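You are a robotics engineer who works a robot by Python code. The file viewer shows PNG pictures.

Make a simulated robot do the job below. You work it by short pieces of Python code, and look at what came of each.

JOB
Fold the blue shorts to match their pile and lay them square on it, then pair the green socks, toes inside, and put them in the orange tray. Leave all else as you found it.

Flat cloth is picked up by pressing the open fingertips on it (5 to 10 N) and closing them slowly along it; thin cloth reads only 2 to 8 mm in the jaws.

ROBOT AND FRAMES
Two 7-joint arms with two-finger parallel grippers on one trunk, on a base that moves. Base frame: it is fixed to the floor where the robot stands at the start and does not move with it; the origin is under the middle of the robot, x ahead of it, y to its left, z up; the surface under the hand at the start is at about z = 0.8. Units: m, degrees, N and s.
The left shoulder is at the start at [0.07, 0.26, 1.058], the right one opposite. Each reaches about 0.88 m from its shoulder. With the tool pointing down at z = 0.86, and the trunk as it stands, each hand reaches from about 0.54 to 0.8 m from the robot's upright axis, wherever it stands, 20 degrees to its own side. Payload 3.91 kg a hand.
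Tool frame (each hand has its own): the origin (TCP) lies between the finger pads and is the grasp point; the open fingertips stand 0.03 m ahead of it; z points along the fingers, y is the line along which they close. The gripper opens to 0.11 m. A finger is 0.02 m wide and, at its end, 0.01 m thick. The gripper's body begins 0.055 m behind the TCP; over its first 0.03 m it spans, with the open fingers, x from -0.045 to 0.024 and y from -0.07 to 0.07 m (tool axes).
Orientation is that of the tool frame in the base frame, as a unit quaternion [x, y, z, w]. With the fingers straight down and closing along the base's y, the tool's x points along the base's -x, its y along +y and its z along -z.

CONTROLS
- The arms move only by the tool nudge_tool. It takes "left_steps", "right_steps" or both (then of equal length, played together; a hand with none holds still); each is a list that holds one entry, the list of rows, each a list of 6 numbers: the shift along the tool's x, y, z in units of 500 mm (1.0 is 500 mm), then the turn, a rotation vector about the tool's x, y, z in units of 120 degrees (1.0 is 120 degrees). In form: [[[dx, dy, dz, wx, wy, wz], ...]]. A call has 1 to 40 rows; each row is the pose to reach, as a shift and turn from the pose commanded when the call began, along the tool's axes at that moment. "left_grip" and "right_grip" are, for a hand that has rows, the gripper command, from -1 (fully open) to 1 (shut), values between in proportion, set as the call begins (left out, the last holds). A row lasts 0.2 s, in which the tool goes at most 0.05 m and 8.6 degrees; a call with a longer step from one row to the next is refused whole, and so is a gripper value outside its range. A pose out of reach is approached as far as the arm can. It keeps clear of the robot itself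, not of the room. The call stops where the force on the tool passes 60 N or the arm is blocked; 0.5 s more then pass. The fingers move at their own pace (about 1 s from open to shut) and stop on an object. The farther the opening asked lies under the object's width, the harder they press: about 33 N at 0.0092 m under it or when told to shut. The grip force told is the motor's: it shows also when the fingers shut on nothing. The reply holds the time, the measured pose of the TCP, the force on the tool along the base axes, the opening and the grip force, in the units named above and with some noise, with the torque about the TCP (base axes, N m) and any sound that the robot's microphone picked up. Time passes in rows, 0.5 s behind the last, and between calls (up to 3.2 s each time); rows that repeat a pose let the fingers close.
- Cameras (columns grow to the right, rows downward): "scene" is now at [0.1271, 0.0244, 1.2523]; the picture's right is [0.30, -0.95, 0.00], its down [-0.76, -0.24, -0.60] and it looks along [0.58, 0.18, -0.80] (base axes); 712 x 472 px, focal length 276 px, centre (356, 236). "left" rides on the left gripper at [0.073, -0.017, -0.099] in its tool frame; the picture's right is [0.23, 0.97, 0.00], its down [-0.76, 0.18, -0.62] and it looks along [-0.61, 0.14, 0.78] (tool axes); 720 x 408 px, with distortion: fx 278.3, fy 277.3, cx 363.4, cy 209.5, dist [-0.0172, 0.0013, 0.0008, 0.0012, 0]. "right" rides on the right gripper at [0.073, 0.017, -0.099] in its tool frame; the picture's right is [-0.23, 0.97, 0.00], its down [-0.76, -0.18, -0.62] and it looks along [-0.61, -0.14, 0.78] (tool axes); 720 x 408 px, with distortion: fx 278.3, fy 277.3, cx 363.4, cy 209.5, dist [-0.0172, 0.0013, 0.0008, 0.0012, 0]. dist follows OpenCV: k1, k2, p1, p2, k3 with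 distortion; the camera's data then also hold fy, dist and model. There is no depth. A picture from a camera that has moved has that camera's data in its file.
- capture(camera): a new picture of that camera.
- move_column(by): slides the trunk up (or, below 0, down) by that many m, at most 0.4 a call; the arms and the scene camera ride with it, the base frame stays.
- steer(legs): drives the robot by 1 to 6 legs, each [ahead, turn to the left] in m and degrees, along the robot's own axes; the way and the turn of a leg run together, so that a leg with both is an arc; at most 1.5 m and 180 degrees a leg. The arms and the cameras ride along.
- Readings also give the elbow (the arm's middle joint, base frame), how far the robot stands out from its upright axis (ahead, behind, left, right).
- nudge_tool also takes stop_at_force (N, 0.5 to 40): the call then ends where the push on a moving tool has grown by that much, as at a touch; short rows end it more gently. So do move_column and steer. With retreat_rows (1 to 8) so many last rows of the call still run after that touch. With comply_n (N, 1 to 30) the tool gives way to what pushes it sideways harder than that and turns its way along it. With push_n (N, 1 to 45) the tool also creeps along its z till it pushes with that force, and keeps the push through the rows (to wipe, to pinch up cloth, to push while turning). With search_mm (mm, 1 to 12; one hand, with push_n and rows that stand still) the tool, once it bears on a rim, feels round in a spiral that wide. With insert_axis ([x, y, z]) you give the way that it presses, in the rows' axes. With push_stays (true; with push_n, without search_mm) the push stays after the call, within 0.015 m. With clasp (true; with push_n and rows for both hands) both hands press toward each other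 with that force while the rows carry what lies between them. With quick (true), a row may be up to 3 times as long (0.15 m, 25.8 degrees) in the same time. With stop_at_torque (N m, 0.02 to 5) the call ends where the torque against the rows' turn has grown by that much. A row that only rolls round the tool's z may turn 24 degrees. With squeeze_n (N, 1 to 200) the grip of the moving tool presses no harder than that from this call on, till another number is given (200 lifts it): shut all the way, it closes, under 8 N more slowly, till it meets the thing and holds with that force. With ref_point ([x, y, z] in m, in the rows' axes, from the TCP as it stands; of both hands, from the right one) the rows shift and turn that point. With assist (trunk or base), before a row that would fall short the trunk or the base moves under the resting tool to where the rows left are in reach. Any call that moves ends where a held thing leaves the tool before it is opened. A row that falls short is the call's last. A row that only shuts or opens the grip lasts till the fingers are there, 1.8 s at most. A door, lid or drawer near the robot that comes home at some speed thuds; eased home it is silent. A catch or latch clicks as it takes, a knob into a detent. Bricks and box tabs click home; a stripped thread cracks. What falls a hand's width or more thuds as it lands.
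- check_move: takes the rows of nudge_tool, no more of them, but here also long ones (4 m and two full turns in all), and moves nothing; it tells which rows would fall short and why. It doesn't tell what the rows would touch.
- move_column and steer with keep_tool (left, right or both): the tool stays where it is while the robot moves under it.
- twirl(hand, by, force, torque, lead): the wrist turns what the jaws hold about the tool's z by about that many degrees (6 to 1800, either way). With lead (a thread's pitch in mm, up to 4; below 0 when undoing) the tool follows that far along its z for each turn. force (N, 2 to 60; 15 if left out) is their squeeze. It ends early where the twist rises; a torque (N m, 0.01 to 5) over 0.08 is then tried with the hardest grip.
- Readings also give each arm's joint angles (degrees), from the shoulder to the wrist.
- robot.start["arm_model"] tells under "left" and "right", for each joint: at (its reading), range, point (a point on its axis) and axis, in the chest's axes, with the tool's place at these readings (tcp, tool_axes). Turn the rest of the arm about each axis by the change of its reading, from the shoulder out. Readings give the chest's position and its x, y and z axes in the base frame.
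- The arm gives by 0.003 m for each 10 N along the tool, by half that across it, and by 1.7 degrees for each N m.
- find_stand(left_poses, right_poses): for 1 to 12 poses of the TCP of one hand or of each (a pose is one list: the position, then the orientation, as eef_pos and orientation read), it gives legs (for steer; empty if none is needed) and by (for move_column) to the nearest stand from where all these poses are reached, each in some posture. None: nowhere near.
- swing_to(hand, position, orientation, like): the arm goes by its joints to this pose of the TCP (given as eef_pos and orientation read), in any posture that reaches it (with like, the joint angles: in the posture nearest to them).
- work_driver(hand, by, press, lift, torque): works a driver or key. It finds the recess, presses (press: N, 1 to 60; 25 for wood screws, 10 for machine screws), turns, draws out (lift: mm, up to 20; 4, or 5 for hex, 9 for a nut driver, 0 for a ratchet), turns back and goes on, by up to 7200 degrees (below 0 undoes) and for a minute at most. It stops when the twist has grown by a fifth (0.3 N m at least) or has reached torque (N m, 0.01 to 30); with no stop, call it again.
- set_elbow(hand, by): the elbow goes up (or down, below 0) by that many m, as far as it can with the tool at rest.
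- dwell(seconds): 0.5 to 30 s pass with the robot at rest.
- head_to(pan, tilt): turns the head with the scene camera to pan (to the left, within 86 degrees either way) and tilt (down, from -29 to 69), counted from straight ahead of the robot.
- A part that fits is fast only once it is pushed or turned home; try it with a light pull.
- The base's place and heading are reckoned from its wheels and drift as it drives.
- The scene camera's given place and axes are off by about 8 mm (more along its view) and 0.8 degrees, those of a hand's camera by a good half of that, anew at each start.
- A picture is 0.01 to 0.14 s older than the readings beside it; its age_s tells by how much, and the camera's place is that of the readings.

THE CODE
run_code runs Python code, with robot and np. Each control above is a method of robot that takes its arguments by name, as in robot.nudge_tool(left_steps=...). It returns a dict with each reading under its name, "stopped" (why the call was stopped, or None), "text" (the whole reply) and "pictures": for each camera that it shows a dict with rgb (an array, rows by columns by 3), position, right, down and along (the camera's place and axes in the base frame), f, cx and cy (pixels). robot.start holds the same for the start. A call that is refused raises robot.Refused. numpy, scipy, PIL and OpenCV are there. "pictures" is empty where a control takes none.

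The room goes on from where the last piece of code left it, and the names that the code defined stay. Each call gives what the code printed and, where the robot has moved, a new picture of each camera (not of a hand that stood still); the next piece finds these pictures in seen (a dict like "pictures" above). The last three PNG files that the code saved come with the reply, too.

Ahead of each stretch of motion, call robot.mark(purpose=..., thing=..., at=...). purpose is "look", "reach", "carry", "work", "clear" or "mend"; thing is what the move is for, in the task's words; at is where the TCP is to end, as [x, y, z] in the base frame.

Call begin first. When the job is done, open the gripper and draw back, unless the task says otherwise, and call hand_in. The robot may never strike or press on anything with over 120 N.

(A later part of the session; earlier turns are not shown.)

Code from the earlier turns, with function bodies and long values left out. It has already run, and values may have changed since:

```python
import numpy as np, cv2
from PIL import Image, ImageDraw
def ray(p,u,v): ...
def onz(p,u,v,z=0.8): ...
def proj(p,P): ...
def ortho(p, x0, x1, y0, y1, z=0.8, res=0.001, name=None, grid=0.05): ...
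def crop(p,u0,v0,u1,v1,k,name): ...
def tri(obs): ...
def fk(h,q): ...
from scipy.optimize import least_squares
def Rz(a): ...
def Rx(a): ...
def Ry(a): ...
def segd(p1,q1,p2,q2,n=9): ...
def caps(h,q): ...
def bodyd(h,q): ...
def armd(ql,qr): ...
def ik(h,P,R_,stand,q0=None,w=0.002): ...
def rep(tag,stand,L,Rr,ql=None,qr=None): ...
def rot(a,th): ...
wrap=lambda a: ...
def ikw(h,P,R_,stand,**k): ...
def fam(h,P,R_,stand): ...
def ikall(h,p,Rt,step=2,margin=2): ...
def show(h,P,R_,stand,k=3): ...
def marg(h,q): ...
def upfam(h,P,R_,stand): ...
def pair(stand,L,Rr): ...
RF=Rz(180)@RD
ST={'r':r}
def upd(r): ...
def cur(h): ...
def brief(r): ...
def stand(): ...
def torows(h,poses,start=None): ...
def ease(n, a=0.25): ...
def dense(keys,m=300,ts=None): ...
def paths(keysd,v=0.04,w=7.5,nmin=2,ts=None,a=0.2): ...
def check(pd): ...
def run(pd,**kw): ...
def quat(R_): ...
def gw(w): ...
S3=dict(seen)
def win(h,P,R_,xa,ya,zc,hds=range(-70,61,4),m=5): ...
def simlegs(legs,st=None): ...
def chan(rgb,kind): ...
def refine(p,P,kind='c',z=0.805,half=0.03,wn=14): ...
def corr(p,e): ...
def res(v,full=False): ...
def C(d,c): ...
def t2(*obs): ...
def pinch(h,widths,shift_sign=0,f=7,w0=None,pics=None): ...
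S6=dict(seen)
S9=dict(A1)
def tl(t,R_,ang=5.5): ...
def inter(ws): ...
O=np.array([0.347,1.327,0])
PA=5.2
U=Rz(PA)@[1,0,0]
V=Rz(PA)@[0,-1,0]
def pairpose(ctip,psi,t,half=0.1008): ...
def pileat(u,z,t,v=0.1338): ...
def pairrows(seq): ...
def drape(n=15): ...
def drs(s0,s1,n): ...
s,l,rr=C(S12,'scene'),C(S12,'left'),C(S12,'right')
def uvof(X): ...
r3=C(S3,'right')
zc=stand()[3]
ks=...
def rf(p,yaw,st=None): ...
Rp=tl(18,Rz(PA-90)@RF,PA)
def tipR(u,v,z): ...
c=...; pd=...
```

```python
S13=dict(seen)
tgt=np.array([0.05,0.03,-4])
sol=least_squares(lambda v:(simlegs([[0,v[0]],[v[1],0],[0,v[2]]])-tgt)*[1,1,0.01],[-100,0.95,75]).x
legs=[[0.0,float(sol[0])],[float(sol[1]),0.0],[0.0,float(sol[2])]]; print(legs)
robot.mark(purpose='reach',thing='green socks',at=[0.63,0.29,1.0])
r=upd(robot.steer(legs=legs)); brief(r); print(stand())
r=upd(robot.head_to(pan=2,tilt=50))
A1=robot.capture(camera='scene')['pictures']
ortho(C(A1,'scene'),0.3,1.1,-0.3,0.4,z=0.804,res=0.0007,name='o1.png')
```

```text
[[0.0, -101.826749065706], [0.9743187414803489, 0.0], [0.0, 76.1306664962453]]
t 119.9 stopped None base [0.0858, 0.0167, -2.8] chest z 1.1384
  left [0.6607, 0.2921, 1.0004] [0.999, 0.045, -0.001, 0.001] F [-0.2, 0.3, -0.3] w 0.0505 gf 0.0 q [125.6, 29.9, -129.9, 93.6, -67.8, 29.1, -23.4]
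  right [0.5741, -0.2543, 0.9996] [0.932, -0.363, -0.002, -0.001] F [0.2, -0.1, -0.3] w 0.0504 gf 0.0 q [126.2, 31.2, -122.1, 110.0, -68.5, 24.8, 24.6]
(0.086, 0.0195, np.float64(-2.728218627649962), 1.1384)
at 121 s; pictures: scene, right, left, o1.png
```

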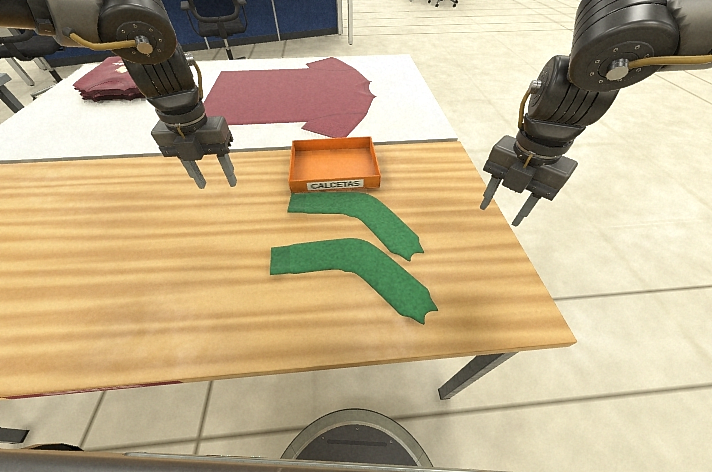

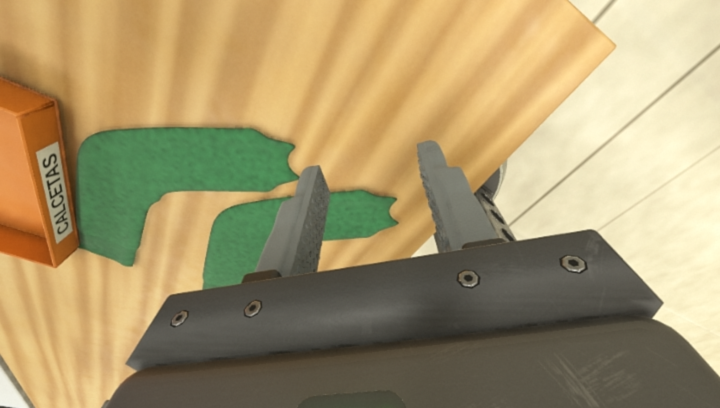

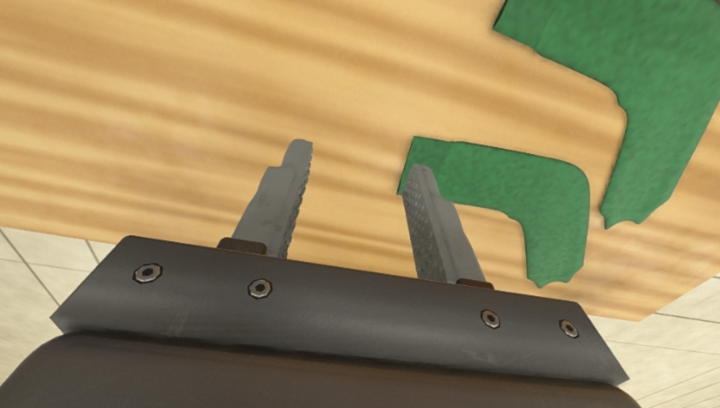

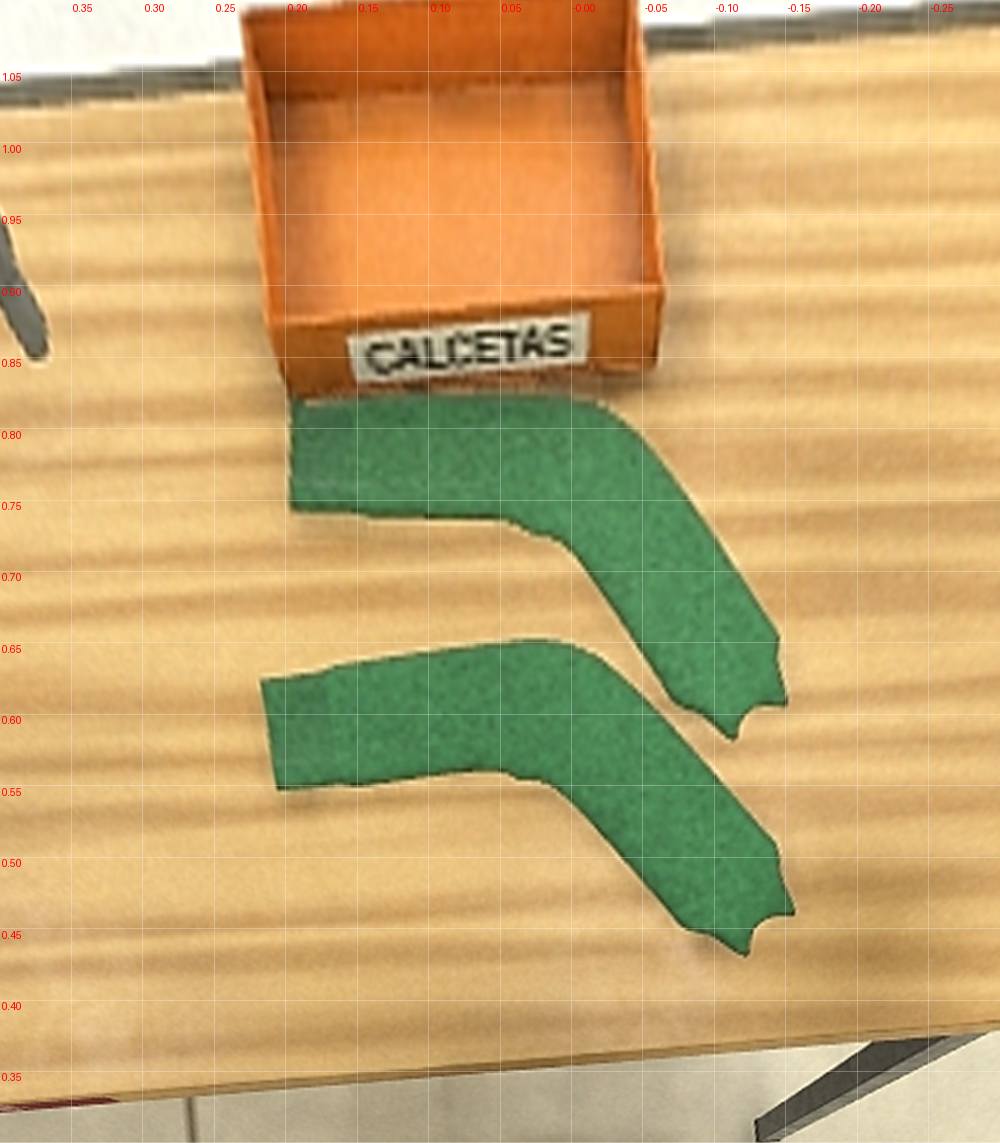

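```python
S14=dict(A1)
def P3(p,z): return np.array([p[0],p[1],z])
def dirv(a): return np.array([np.cos(np.radians(a)),np.sin(np.radians(a))])
cuff2,toe2=np.array([0.782,0.196]),np.array([0.5945,-0.133]); cuff1,toe1=np.array([0.5855,0.2105]),np.array([0.4465,-0.14])
gl=cuff2+0.043*dirv(-90); gr=toe2-0.057*dirv(214.2)
RL2,RR2=Rz(0)@RF,Rz(-55.8)@RF
robot.mark(purpose='reach',thing='green socks',at=[float(x) for x in P3(gl,0.835)])
pd=paths({'left':[(P3(gl+[-0.025,0.03],0.925),Rz(1)@RF),(P3(gl,0.875),RL2),(P3(gl,0.846),RL2)],'right':[(P3(gr+[-0.013,-0.035],0.925),Rz(-53)@RF),(P3(gr,0.875),RR2),(P3(gr,0.846),RR2)]},ts=[0,3,4.2,5])
c=check(pd)
if 'every row' in c['text']:
    r=run(pd,left_grip=gw(0.06),right_grip=gw(0.06))
    z=[[[0,0,0.007/0.5,0,0,0]]*5]
    r=upd(robot.nudge_tool(left_steps=z,right_steps=z,push_n=7)); brief(r)
```

```text
check 8 rows: every row is in reach
t 123.7 stopped None base [0.0858, 0.0167, -2.9] chest z 1.1384
  left [0.7823, 0.1537, 0.8465] [1.0, 0.002, -0.001, 0.0] F [-0.1, 0.4, -0.2] w 0.0595 gf 0.1 q [97.0, -1.7, -136.1, 39.6, -62.0, 39.1, -38.5]
  right [0.6417, -0.1, 0.8462] [0.885, -0.466, 0.001, 0.002] F [-0.5, 0.0, 0.1] w 0.0604 gf 0.0 q [103.4, 6.3, -121.6, 85.0, -61.3, 15.8, 41.7]
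  >> ["left joints allow a turn about the tool's z of: [140.0, -230.0]", "right joints allow a turn about the tool's z of: [140.0, -220.0]"]
t 124.9 stopped None base [0.0858, 0.0167, -2.9] chest z 1.1387
  left [0.7817, 0.1537, 0.8323] [1.0, 0.002, 0.001, 0.0] F [0.7, 0.3, 5.7] w 0.0596 gf 0.1 q [95.2, -2.1, -136.6, 38.3, -60.9, 38.7, -38.4]
  right [0.6419, -0.1, 0.8321] [0.885, -0.465, 0.003, 0.0] F [-0.3, -0.9, 9.7] w 0.0604 gf 0.0 q [101.7, 6.1, -122.1, 84.1, -60.5, 14.4, 41.2]
  >> ["left joints allow a turn about the tool's z of: [140.0, -230.0]", "right joints allow a turn about the tool's z of: [140.0, -220.0]"]
at 125 s; pictures: scene, right, left
```

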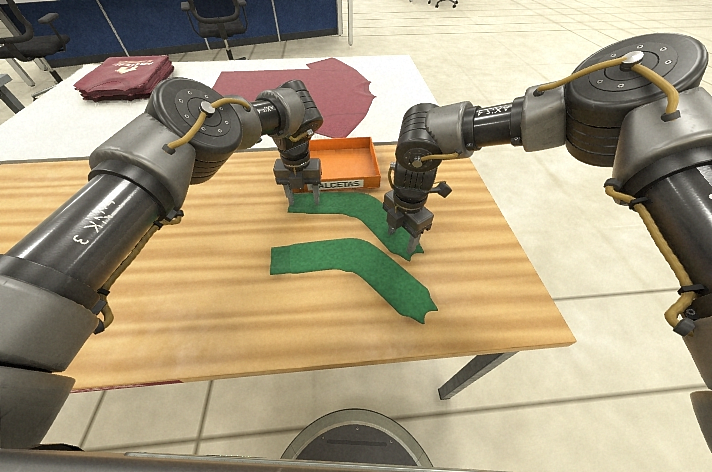

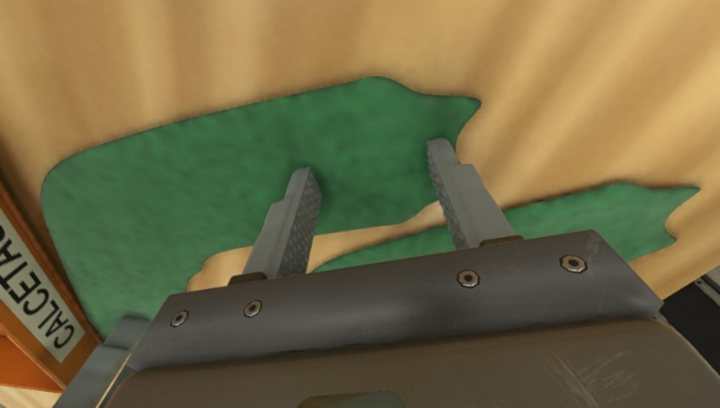

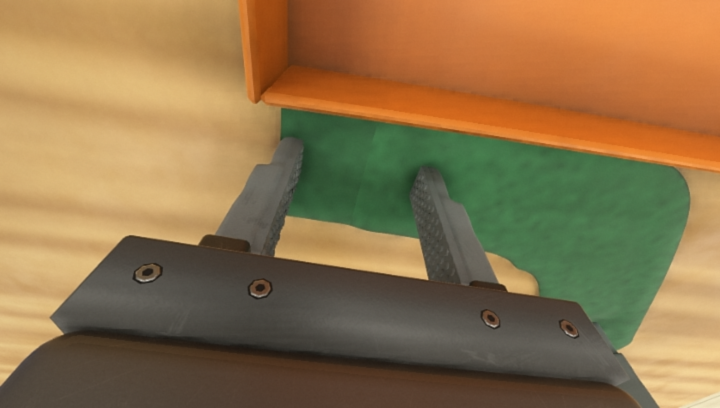

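```python
def pinch2(widths,sg={'left':1,'right':-1},f=7,wend=0.005):
    w={h:ST['r'][h+'_gripper_width'] for h in sg}
    for w1 in widths:
        kw={}
        for h in sg:
            d=sg[h]*(w[h]-max(w1,wend))/2/0.5; w[h]=w1
            kw[h+'_steps']=[[[0,d*0.7,0,0,0,0],[0,d,0,0,0,0]]]; kw[h+'_grip']=gw(w1)
        r=upd(robot.nudge_tool(push_n=f,**kw))
        print(r['clock'],[(r[h+'_eef_pos'],r[h+'_contact_force'],r[h+'_gripper_width'],r[h+'_finger_force']) for h in sg],r['stopped'])
    return r
robot.mark(purpose='work',thing='green socks',at=[0.782,0.126,0.832])
r=pinch2([0.032,0.0])
```

```text
126.1 [([0.7816, 0.1401, 0.8322], [-0.2, 1.3, 7.1], 0.0322, 1.0), ([0.6535, -0.0923, 0.8323], [-0.3, 0.4, 6.0], 0.0299, 0.7)] None
127.3 [([0.7811, 0.1265, 0.8323], [-1.1, 0.9, 6.7], 0.005, 7.2), ([0.664, -0.0847, 0.8323], [-2.2, -1.2, 7.6], 0.004, 32.9)] None
at 127 s; pictures: scene, right, left
```

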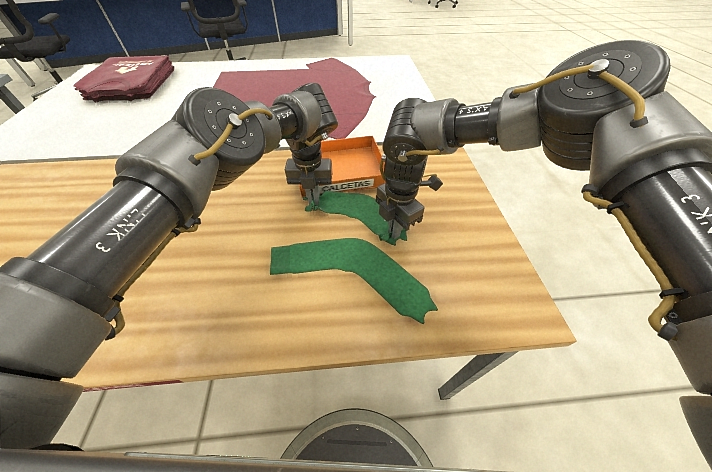

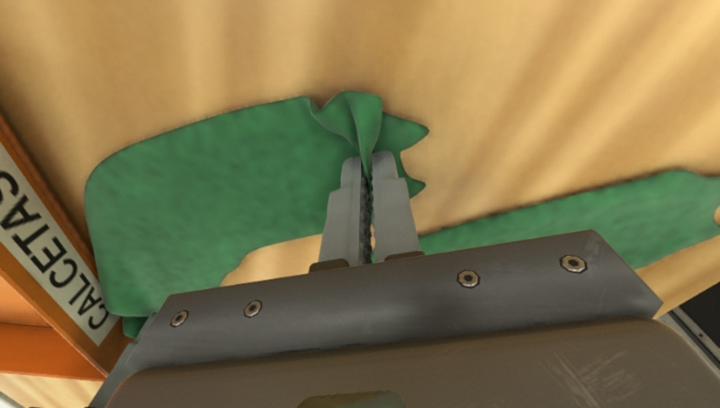

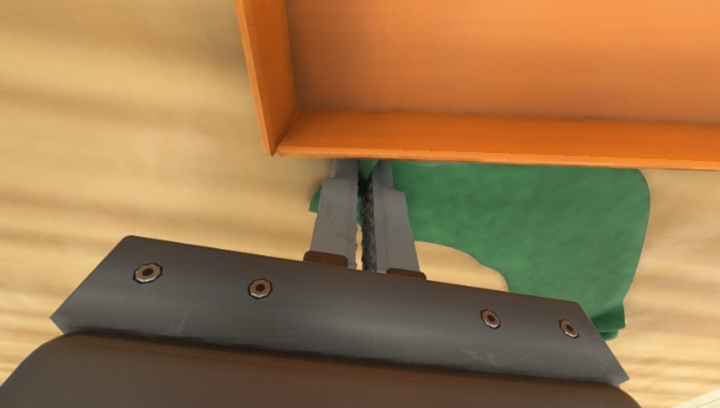

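```python
S15=dict(seen)
ortho(C(S15,'scene'),0.55,1.15,-0.2,0.35,z=0.802,res=0.0006,name='o1.png')
crop(S15['right'],20,200,220,400,5,'c1.png')
Image.fromarray(np.vstack([cv2.resize(d['scene']['rgb'][130:230,270:410],None,fx=7,fy=7,interpolation=cv2.INTER_CUBIC) for d in (S14,S15)])).save('c2.png')
```

```text
at 127 s; pictures: o1.png, c1.png, c2.png
```

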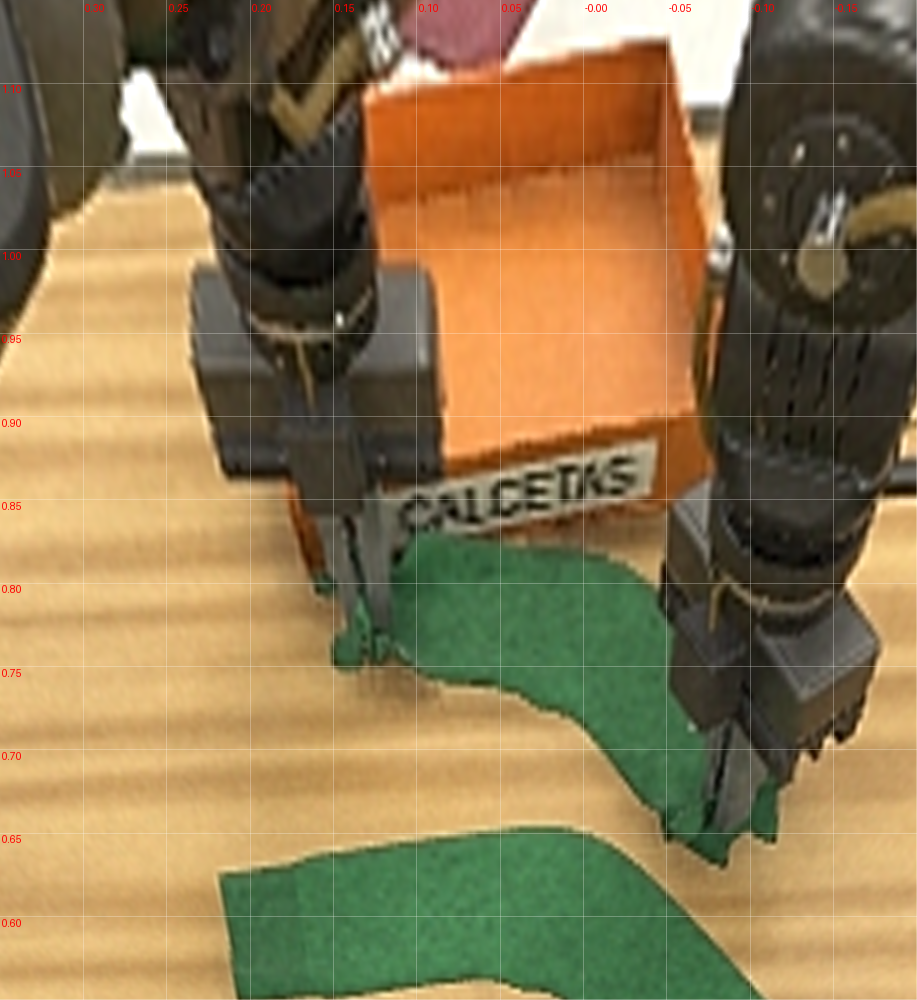

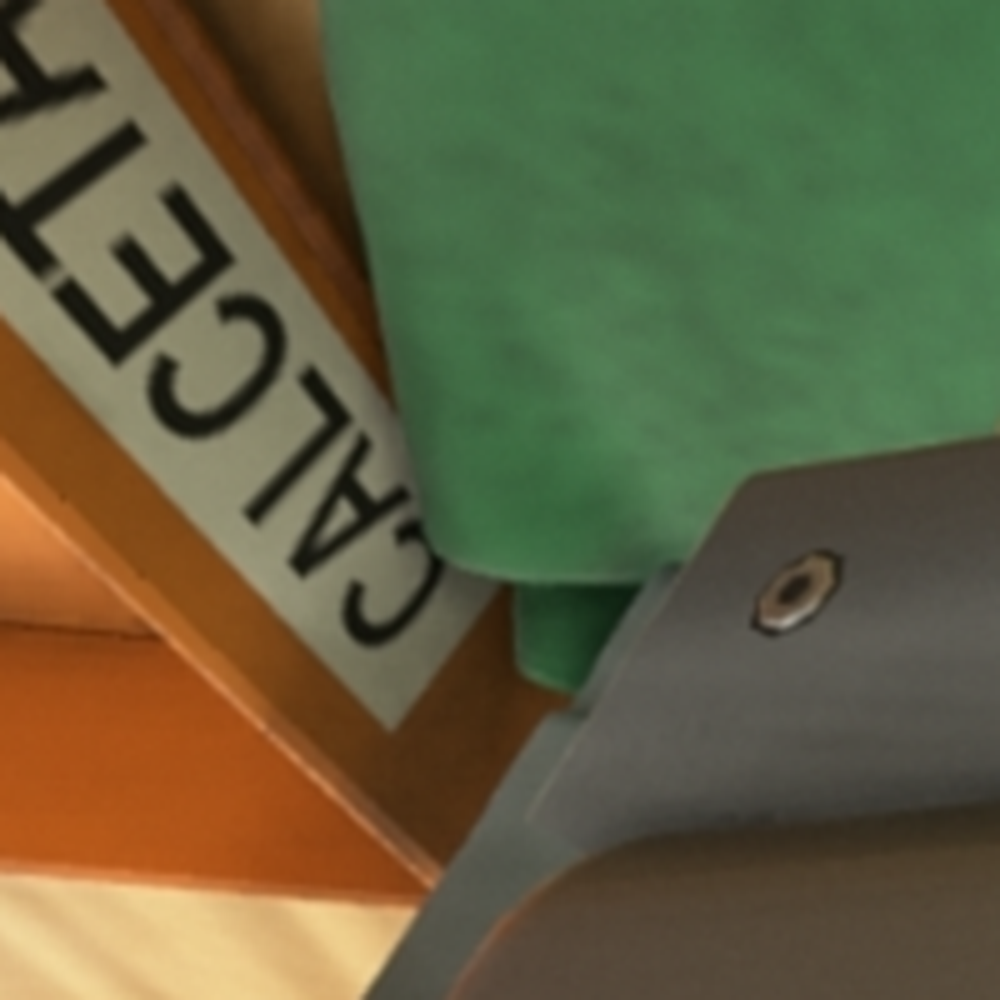

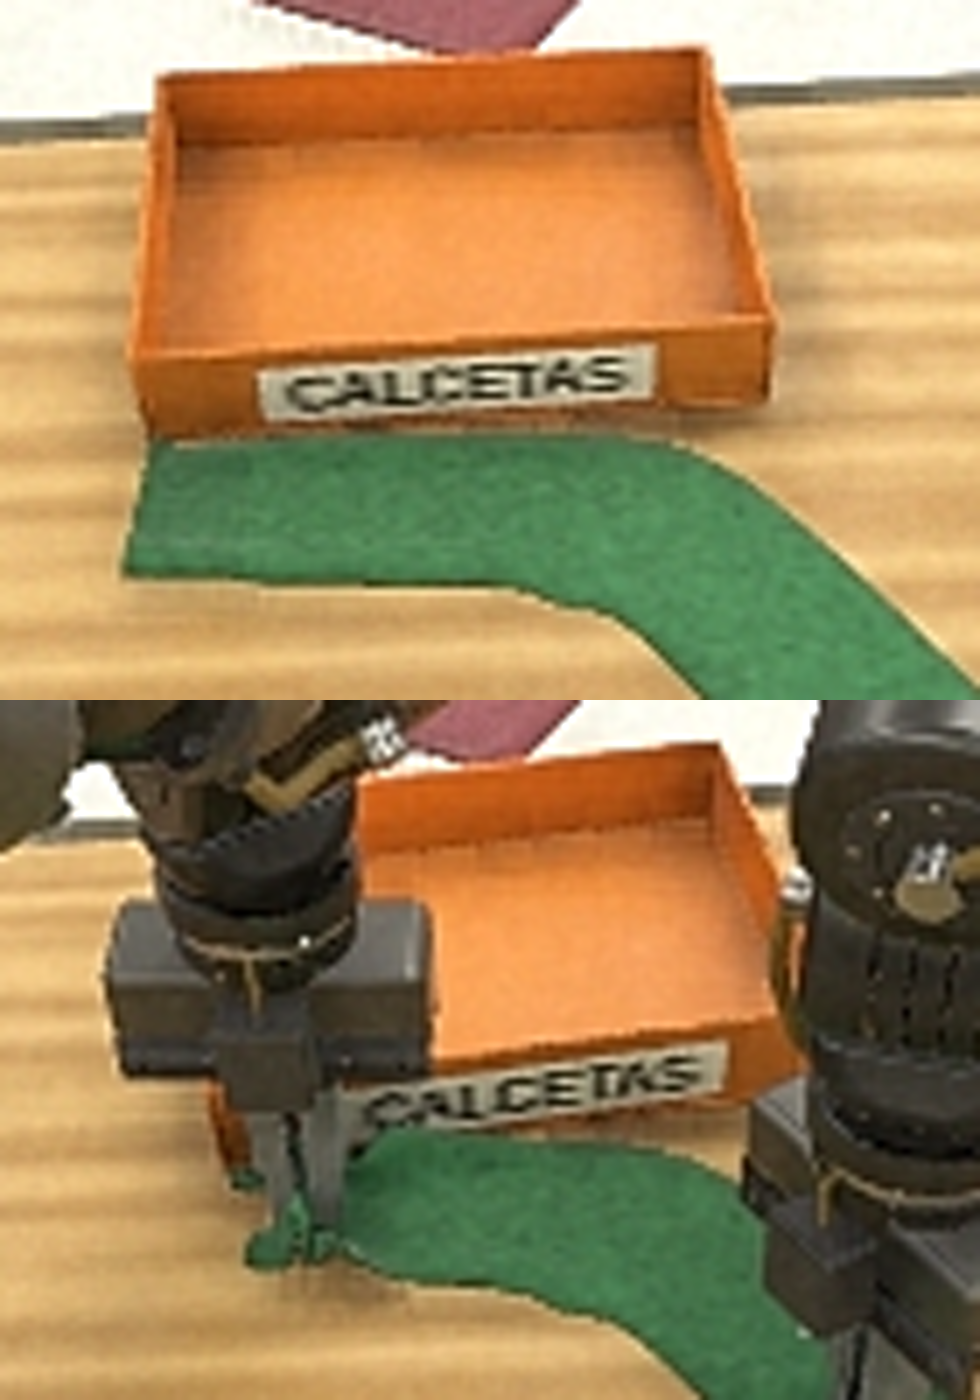

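```python
robot.mark(purpose='mend',thing='green socks',at=[0.783,0.156,0.86])
pl,Rl=cur('left'); pr,Rr=cur('right')
pd=paths({'left':[(pl+[0.0,0.008,0.008],RL2),(pl+[0.002,0.03,0.028],RL2)],'right':[(pr+[0.0,0.008,0.008],RR2),(pr+[0.002,0.03,0.028],RR2)]},v=0.009,ts=[0,1,3.5])
r=run(pd)
A1=robot.capture(camera='scene')['pictures']
ortho(C(A1,'scene'),0.55,1.15,-0.2,0.35,z=0.802,res=0.0006,name='o1.png')
```

```text
t 129.0 stopped None base [0.0858, 0.0167, -2.9] chest z 1.1383
  left [0.7839, 0.1564, 0.8564] [1.0, -0.001, -0.003, 0.002] F [-0.4, 0.4, -0.3] w 0.0049 gf 7.0 q [97.8, -1.8, -136.7, 39.1, -62.5, 40.8, -39.6]
  right [0.6666, -0.0552, 0.8562] [0.885, -0.466, 0.0, 0.0] F [0.0, 0.0, 0.0] w 0.004 gf 33.3 q [102.7, -1.3, -121.1, 73.1, -63.1, 20.9, 38.8]
  >> ["left joints allow a turn about the tool's z of: [140.0, -230.0]", "right joints allow a turn about the tool's z of: [140.0, -230.0]"]
at 129 s; pictures: scene, right, left, o1.png
```

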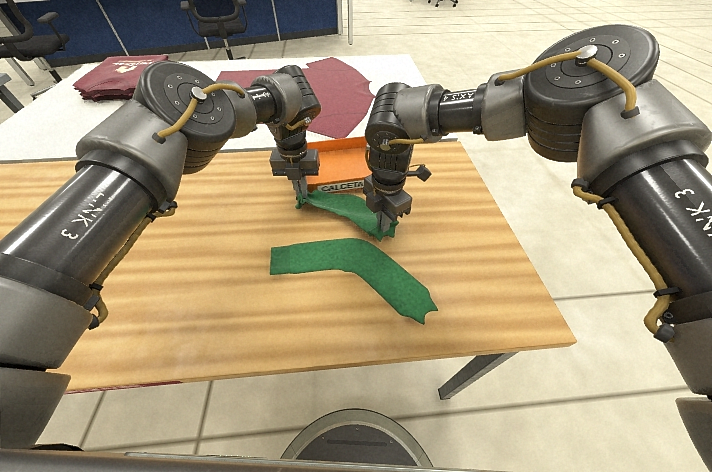

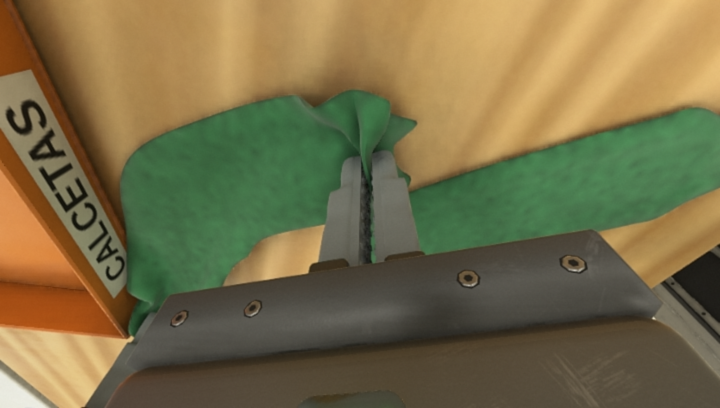

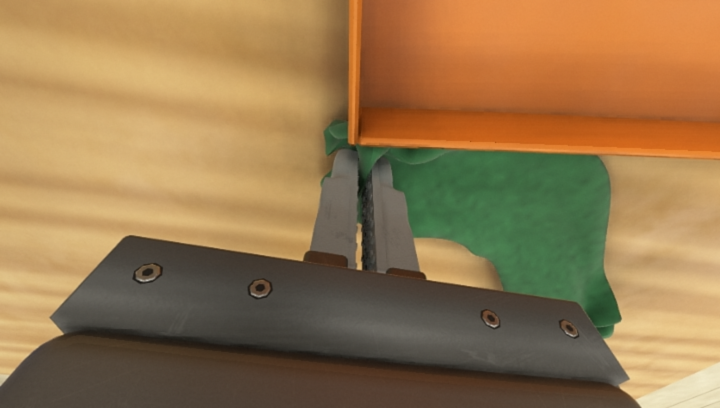

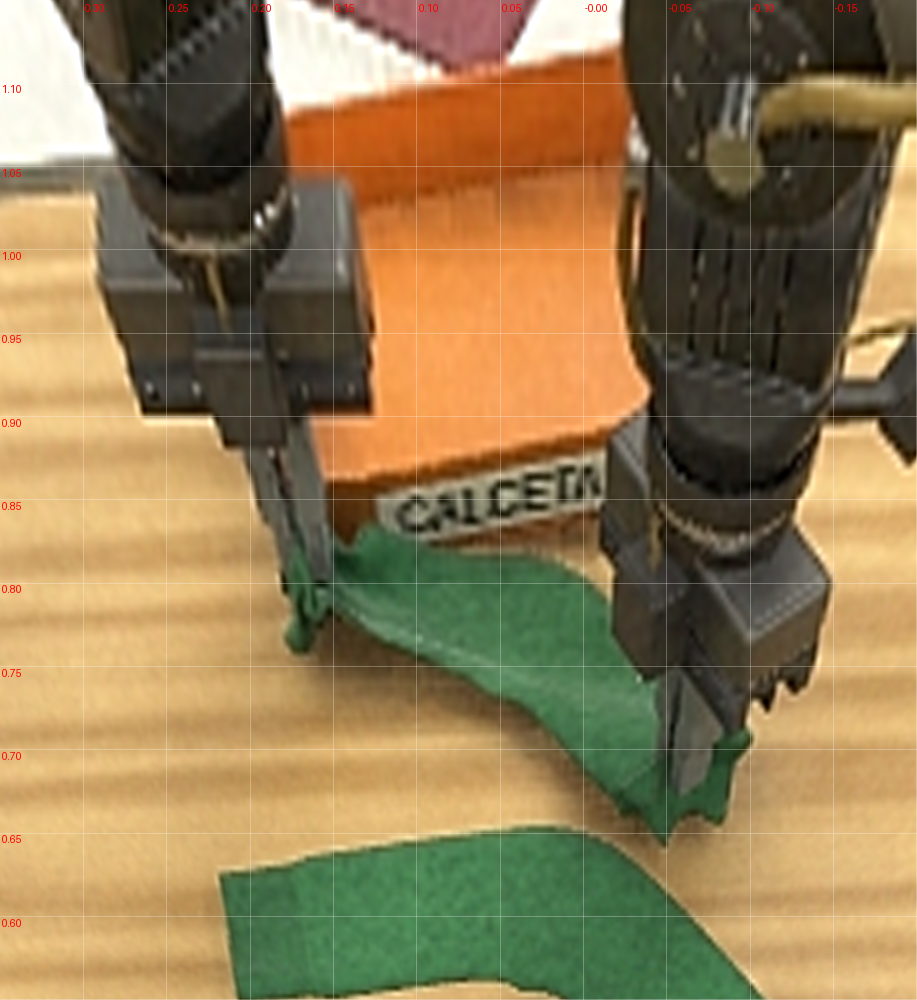

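```python
robot.mark(purpose='carry',thing='green socks',at=[0.755,0.155,0.90])
pl,Rl=cur('left'); pr,Rr=cur('right')
pd=paths({'left':[(pl+[-0.028,0.0,0.042],RL2)],'right':[(pr+[-0.028,0.0,0.042],RR2)]},v=0.016)
r=run(pd)
A1=robot.capture(camera='scene')['pictures']
ortho(C(A1,'scene'),0.55,1.15,-0.2,0.35,z=0.802,res=0.0006,name='o1.png')
```

```text
t 130.9 stopped None base [0.0858, 0.0167, -2.9] chest z 1.139
  left [0.7553, 0.1563, 0.8973] [1.0, 0.002, 0.0, 0.002] F [-0.2, 0.1, -0.4] w 0.0049 gf 7.2 q [103.0, 5.8, -123.2, 54.6, -70.5, 28.8, -37.0]
  right [0.6394, -0.0552, 0.8982] [0.883, -0.47, -0.002, 0.001] F [0.1, 0.2, -0.3] w 0.004 gf 33.4 q [107.3, 1.7, -116.7, 82.4, -66.1, 20.8, 44.3]
  >> ["left joints allow a turn about the tool's z of: [150.0, -220.0]", "right joints allow a turn about the tool's z of: [130.0, -230.0]"]
at 131 s; pictures: scene, right, left, o1.png
```

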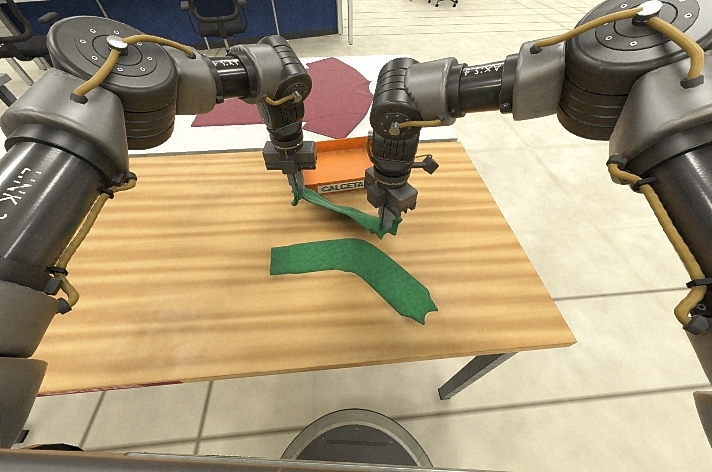

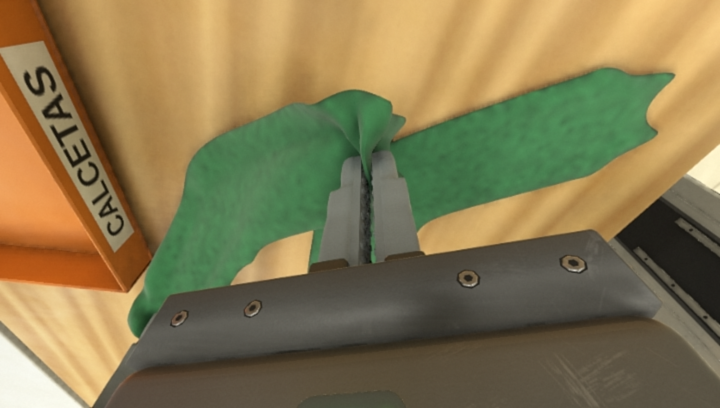

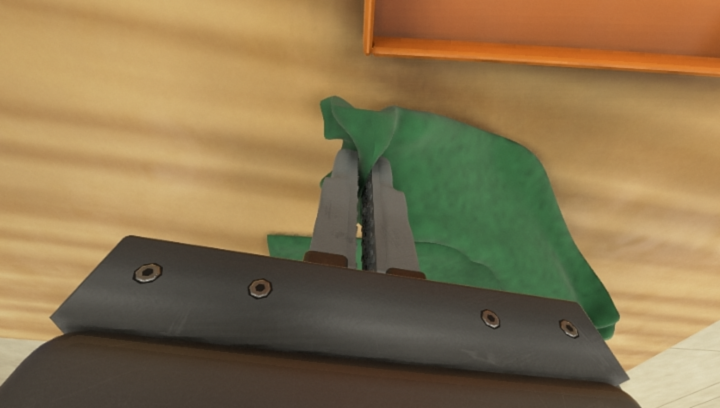

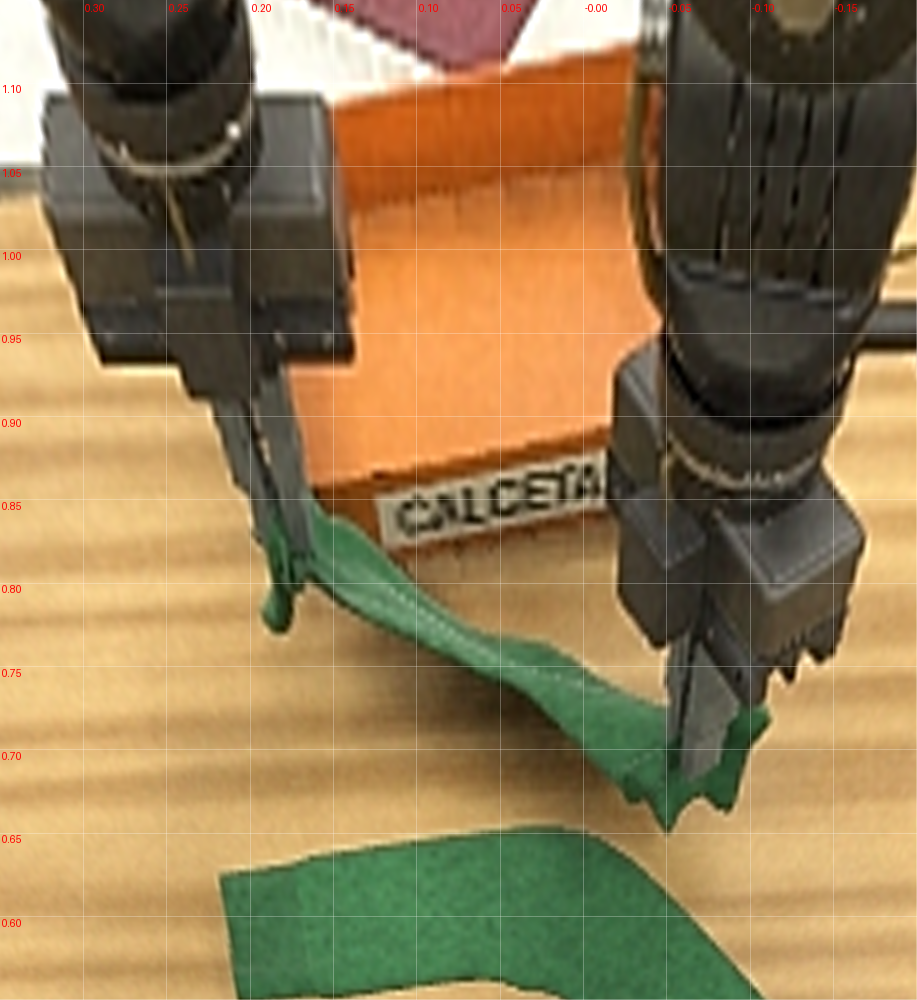

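```python
def T21(p): return (Rz(8.1)[:2,:2]@(np.array(p)-cuff2))+cuff1
bl,br=T21([0.7811,0.1265]),T21([0.664,-0.0847]); nn=np.array([0.934,-0.358]); print(bl,br)
RL1,RR1=Rz(8.1)@RF,Rz(-47.7)@RF
robot.mark(purpose='carry',thing='green socks',at=[float(x) for x in P3(bl,0.84)])
pl,Rl=cur('left'); pr,Rr=cur('right')
KL=[(P3((pl[:2]+bl+0.04*nn)/2,0.932),Rz(4)@RF)]+[(P3(bl+o*nn,z),RL1) for o,z in ((0.04,0.922),(0.025,0.893),(0.010,0.866),(0,0.841))]
KR=[(P3((pr[:2]+br+0.04*nn)/2,0.932),Rz(-51.8)@RF)]+[(P3(br+o*nn,z),RR1) for o,z in ((0.04,0.922),(0.025,0.893),(0.010,0.866),(0,0.841))]
pd=paths({'left':KL,'right':KR},v=0.022)
c=check(pd)
if 'every row' in c['text']:
    r=run(pd)
    A1=robot.capture(camera='scene')['pictures']
    im=ortho(C(A1,'scene'),0.38,0.72,-0.2,0.28,z=0.806,res=0.0005,name='o1.png',grid=0.02)
```

```text
[0.59440161 0.14156654] [ 0.50822818 -0.08402599]
check 13 rows: every row is in reach
t 134.2 stopped None base [0.0858, 0.0167, -2.9] chest z 1.1384
  left [0.5943, 0.1418, 0.8407] [0.998, 0.069, 0.0, -0.002] F [-0.3, 0.4, 0.1] w 0.0049 gf 7.0 q [102.3, 17.8, -117.1, 103.9, -65.0, 6.0, 5.2]
  right [0.5081, -0.0839, 0.841] [0.915, -0.404, 0.0, 0.0] F [0.1, -0.3, 0.5] w 0.004 gf 32.7 q [102.7, 9.5, -115.0, 115.8, -64.2, 1.7, 58.8]
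  >> ["left joints allow a turn about the tool's z of: [180.0, -170.0]", "right joints allow a turn about the tool's z of: [110.0, -230.0]"]
at 134 s; pictures: scene, right, left, o1.png
```

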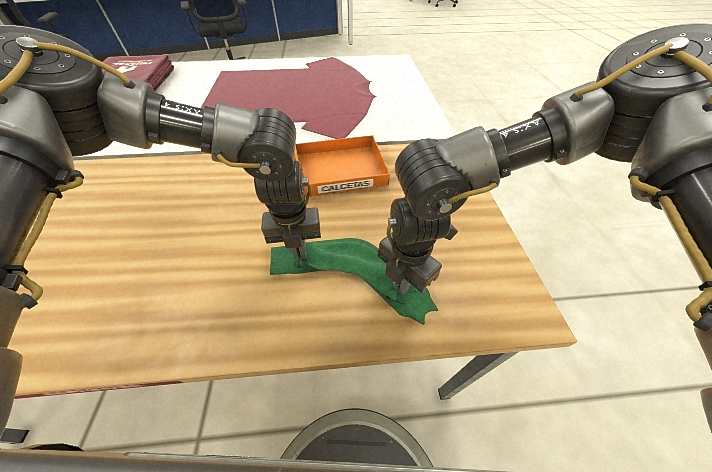

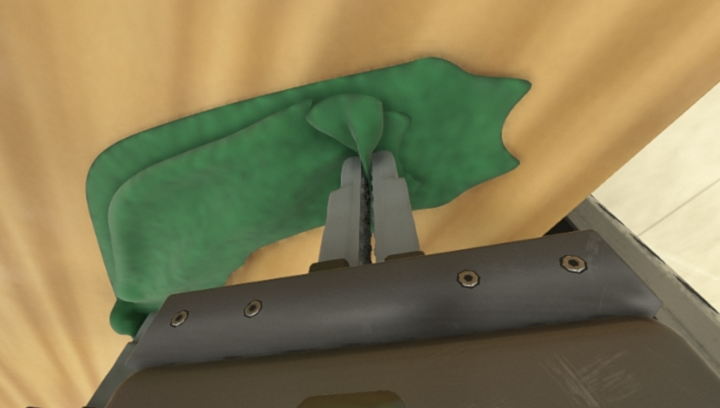

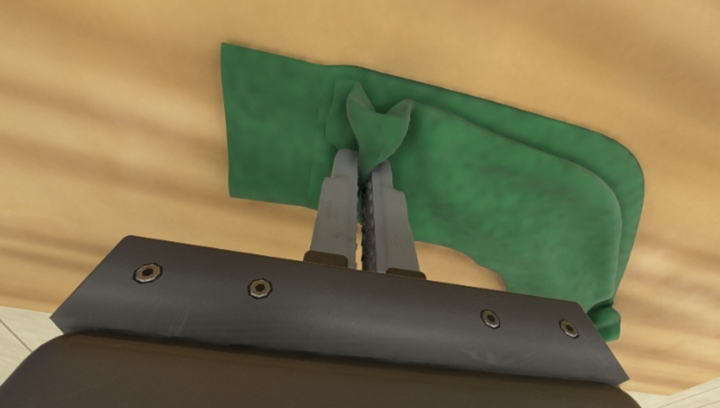

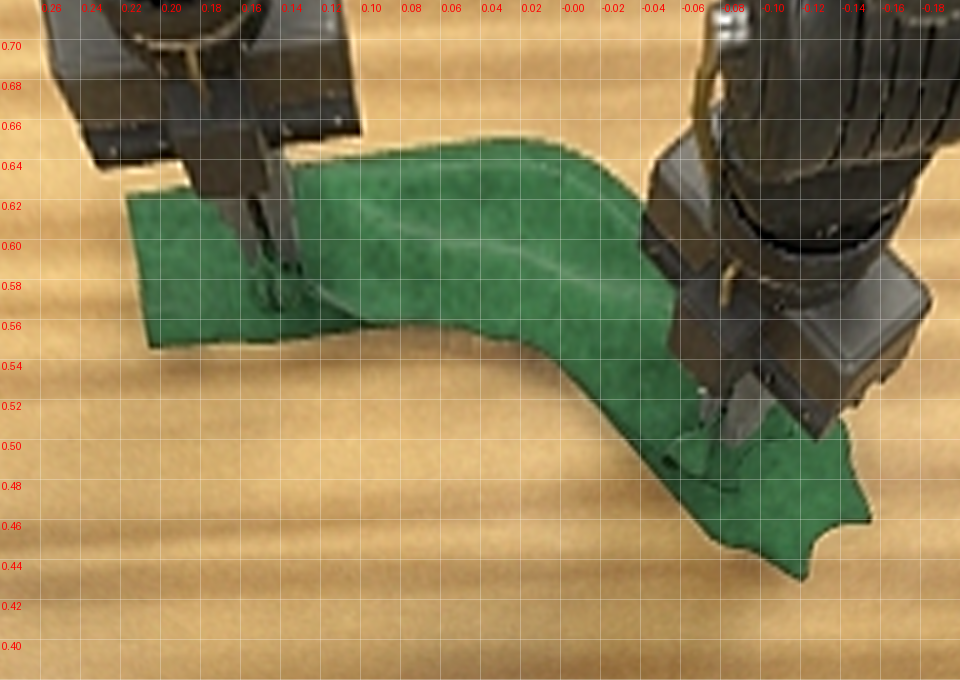

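```python
robot.mark(purpose='work',thing='green socks',at=[0.59,0.168,0.835])
z=[[[0,0,0.004/0.5,0,0,0]]*3]
r=upd(robot.nudge_tool(left_steps=z,right_steps=z,push_n=3)); print([(r[h+'_eef_pos'],r[h+'_contact_force']) for h in ('left','right')])
r=pinch2([0.032,0.06],f=3)
A1=robot.capture(camera='scene')['pictures']
im=ortho(C(A1,'scene'),0.38,0.72,-0.2,0.28,z=0.806,res=0.0005,name='o1.png',grid=0.02)
```

```text
[([0.5944, 0.1418, 0.8359], [-0.4, 0.7, 2.6]), ([0.5079, -0.0838, 0.8359], [0.0, -0.1, 1.4])]
136.1 [([0.5926, 0.1548, 0.8354], [-0.1, -0.7, 1.0], 0.032, 0.2), ([0.4978, -0.0927, 0.8355], [0.5, 1.1, 1.1], 0.032, 0.0)] None
137.0 [([0.5909, 0.1688, 0.8348], [-0.5, -0.8, 1.0], 0.0601, 0.5), ([0.487, -0.1026, 0.8351], [0.4, 1.1, 1.1], 0.0601, 0.2)] None
at 137 s; pictures: scene, right, left, o1.png
```

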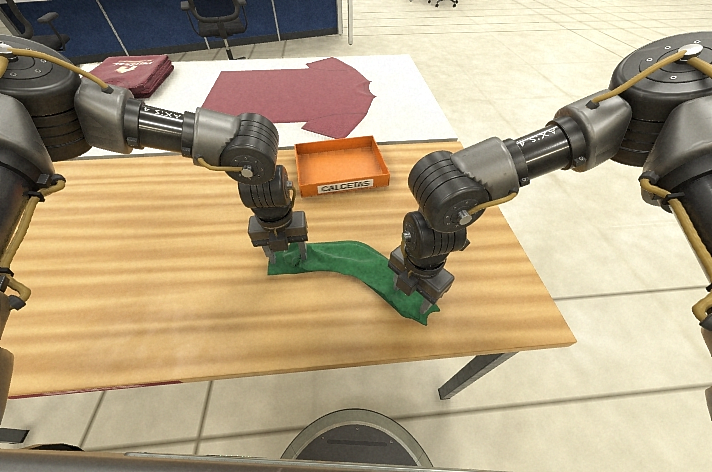

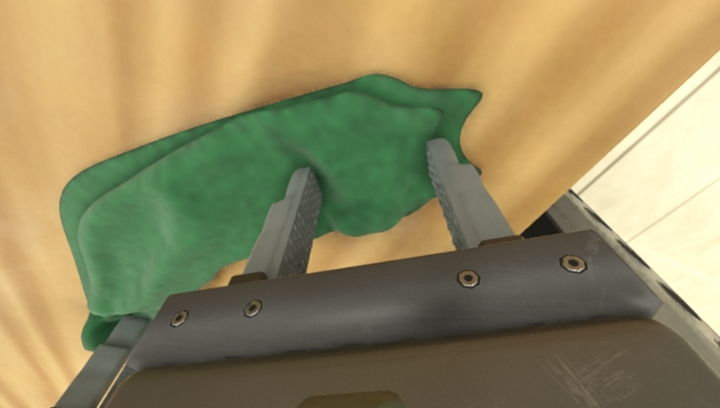

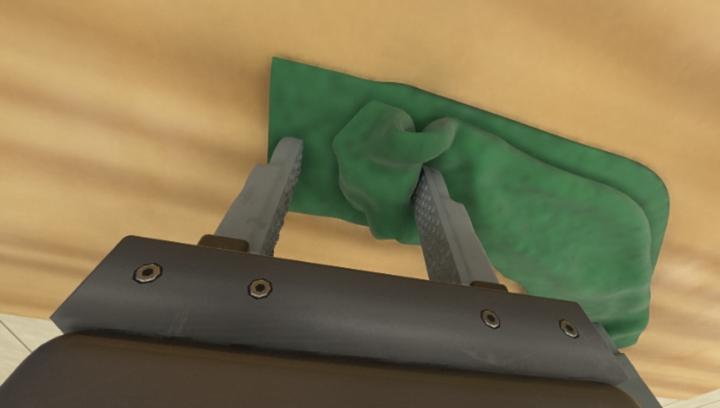

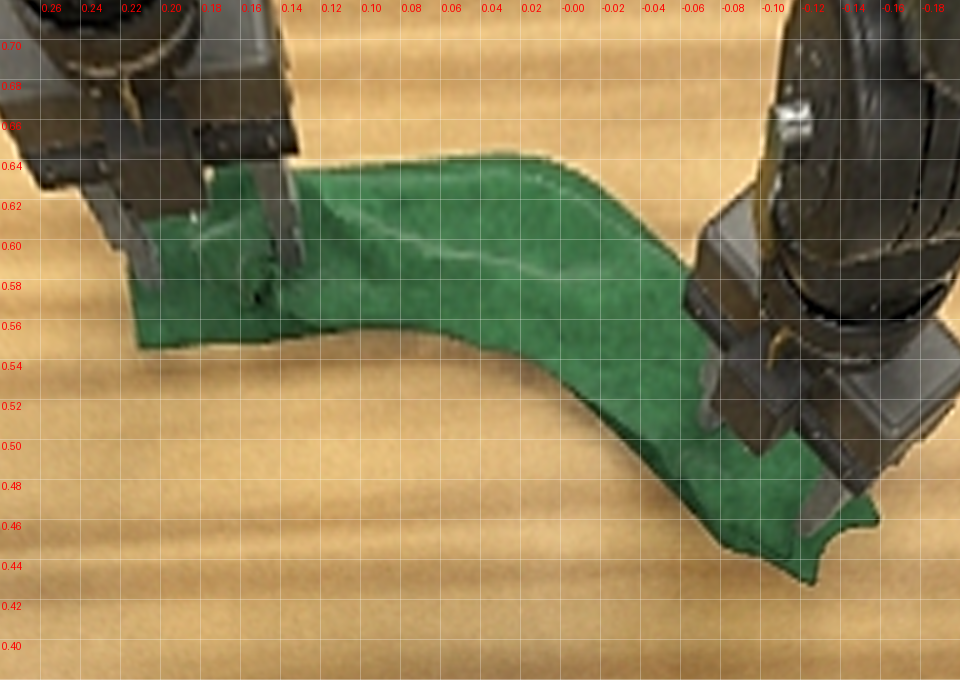

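```python
S16={c:robot.capture(camera=c)['pictures'][c] for c in ('scene','left','right')}
brief(ST['r'])
crop(S16['left'],240,40,520,270,5,'c1.png'); crop(S16['scene'],250,215,370,290,10,'c2.png')
ortho(C(S16,'left'),0.52,0.66,0.08,0.24,z=0.808,res=0.0002,name='o1.png',grid=0.02)
```

```text
t 137.0 stopped None base [0.0858, 0.0167, -2.9] chest z 1.1384
  left [0.5909, 0.1688, 0.8348] [0.998, 0.068, 0.001, 0.0] F [-0.5, -0.8, 1.0] w 0.0601 gf 0.5 q [102.0, 21.8, -117.9, 106.3, -64.6, 4.3, 3.3]
  right [0.487, -0.1026, 0.8351] [0.915, -0.404, 0.0, -0.001] F [0.4, 1.1, 1.1] w 0.0601 gf 0.2 q [102.0, 12.0, -115.5, 121.5, -64.4, -1.6, 61.4]
  >> ["left joints allow a turn about the tool's z of: [180.0, -170.0]", "right joints allow a turn about the tool's z of: [110.0, -230.0]"]
at 137 s; pictures: c1.png, c2.png, o1.png
```

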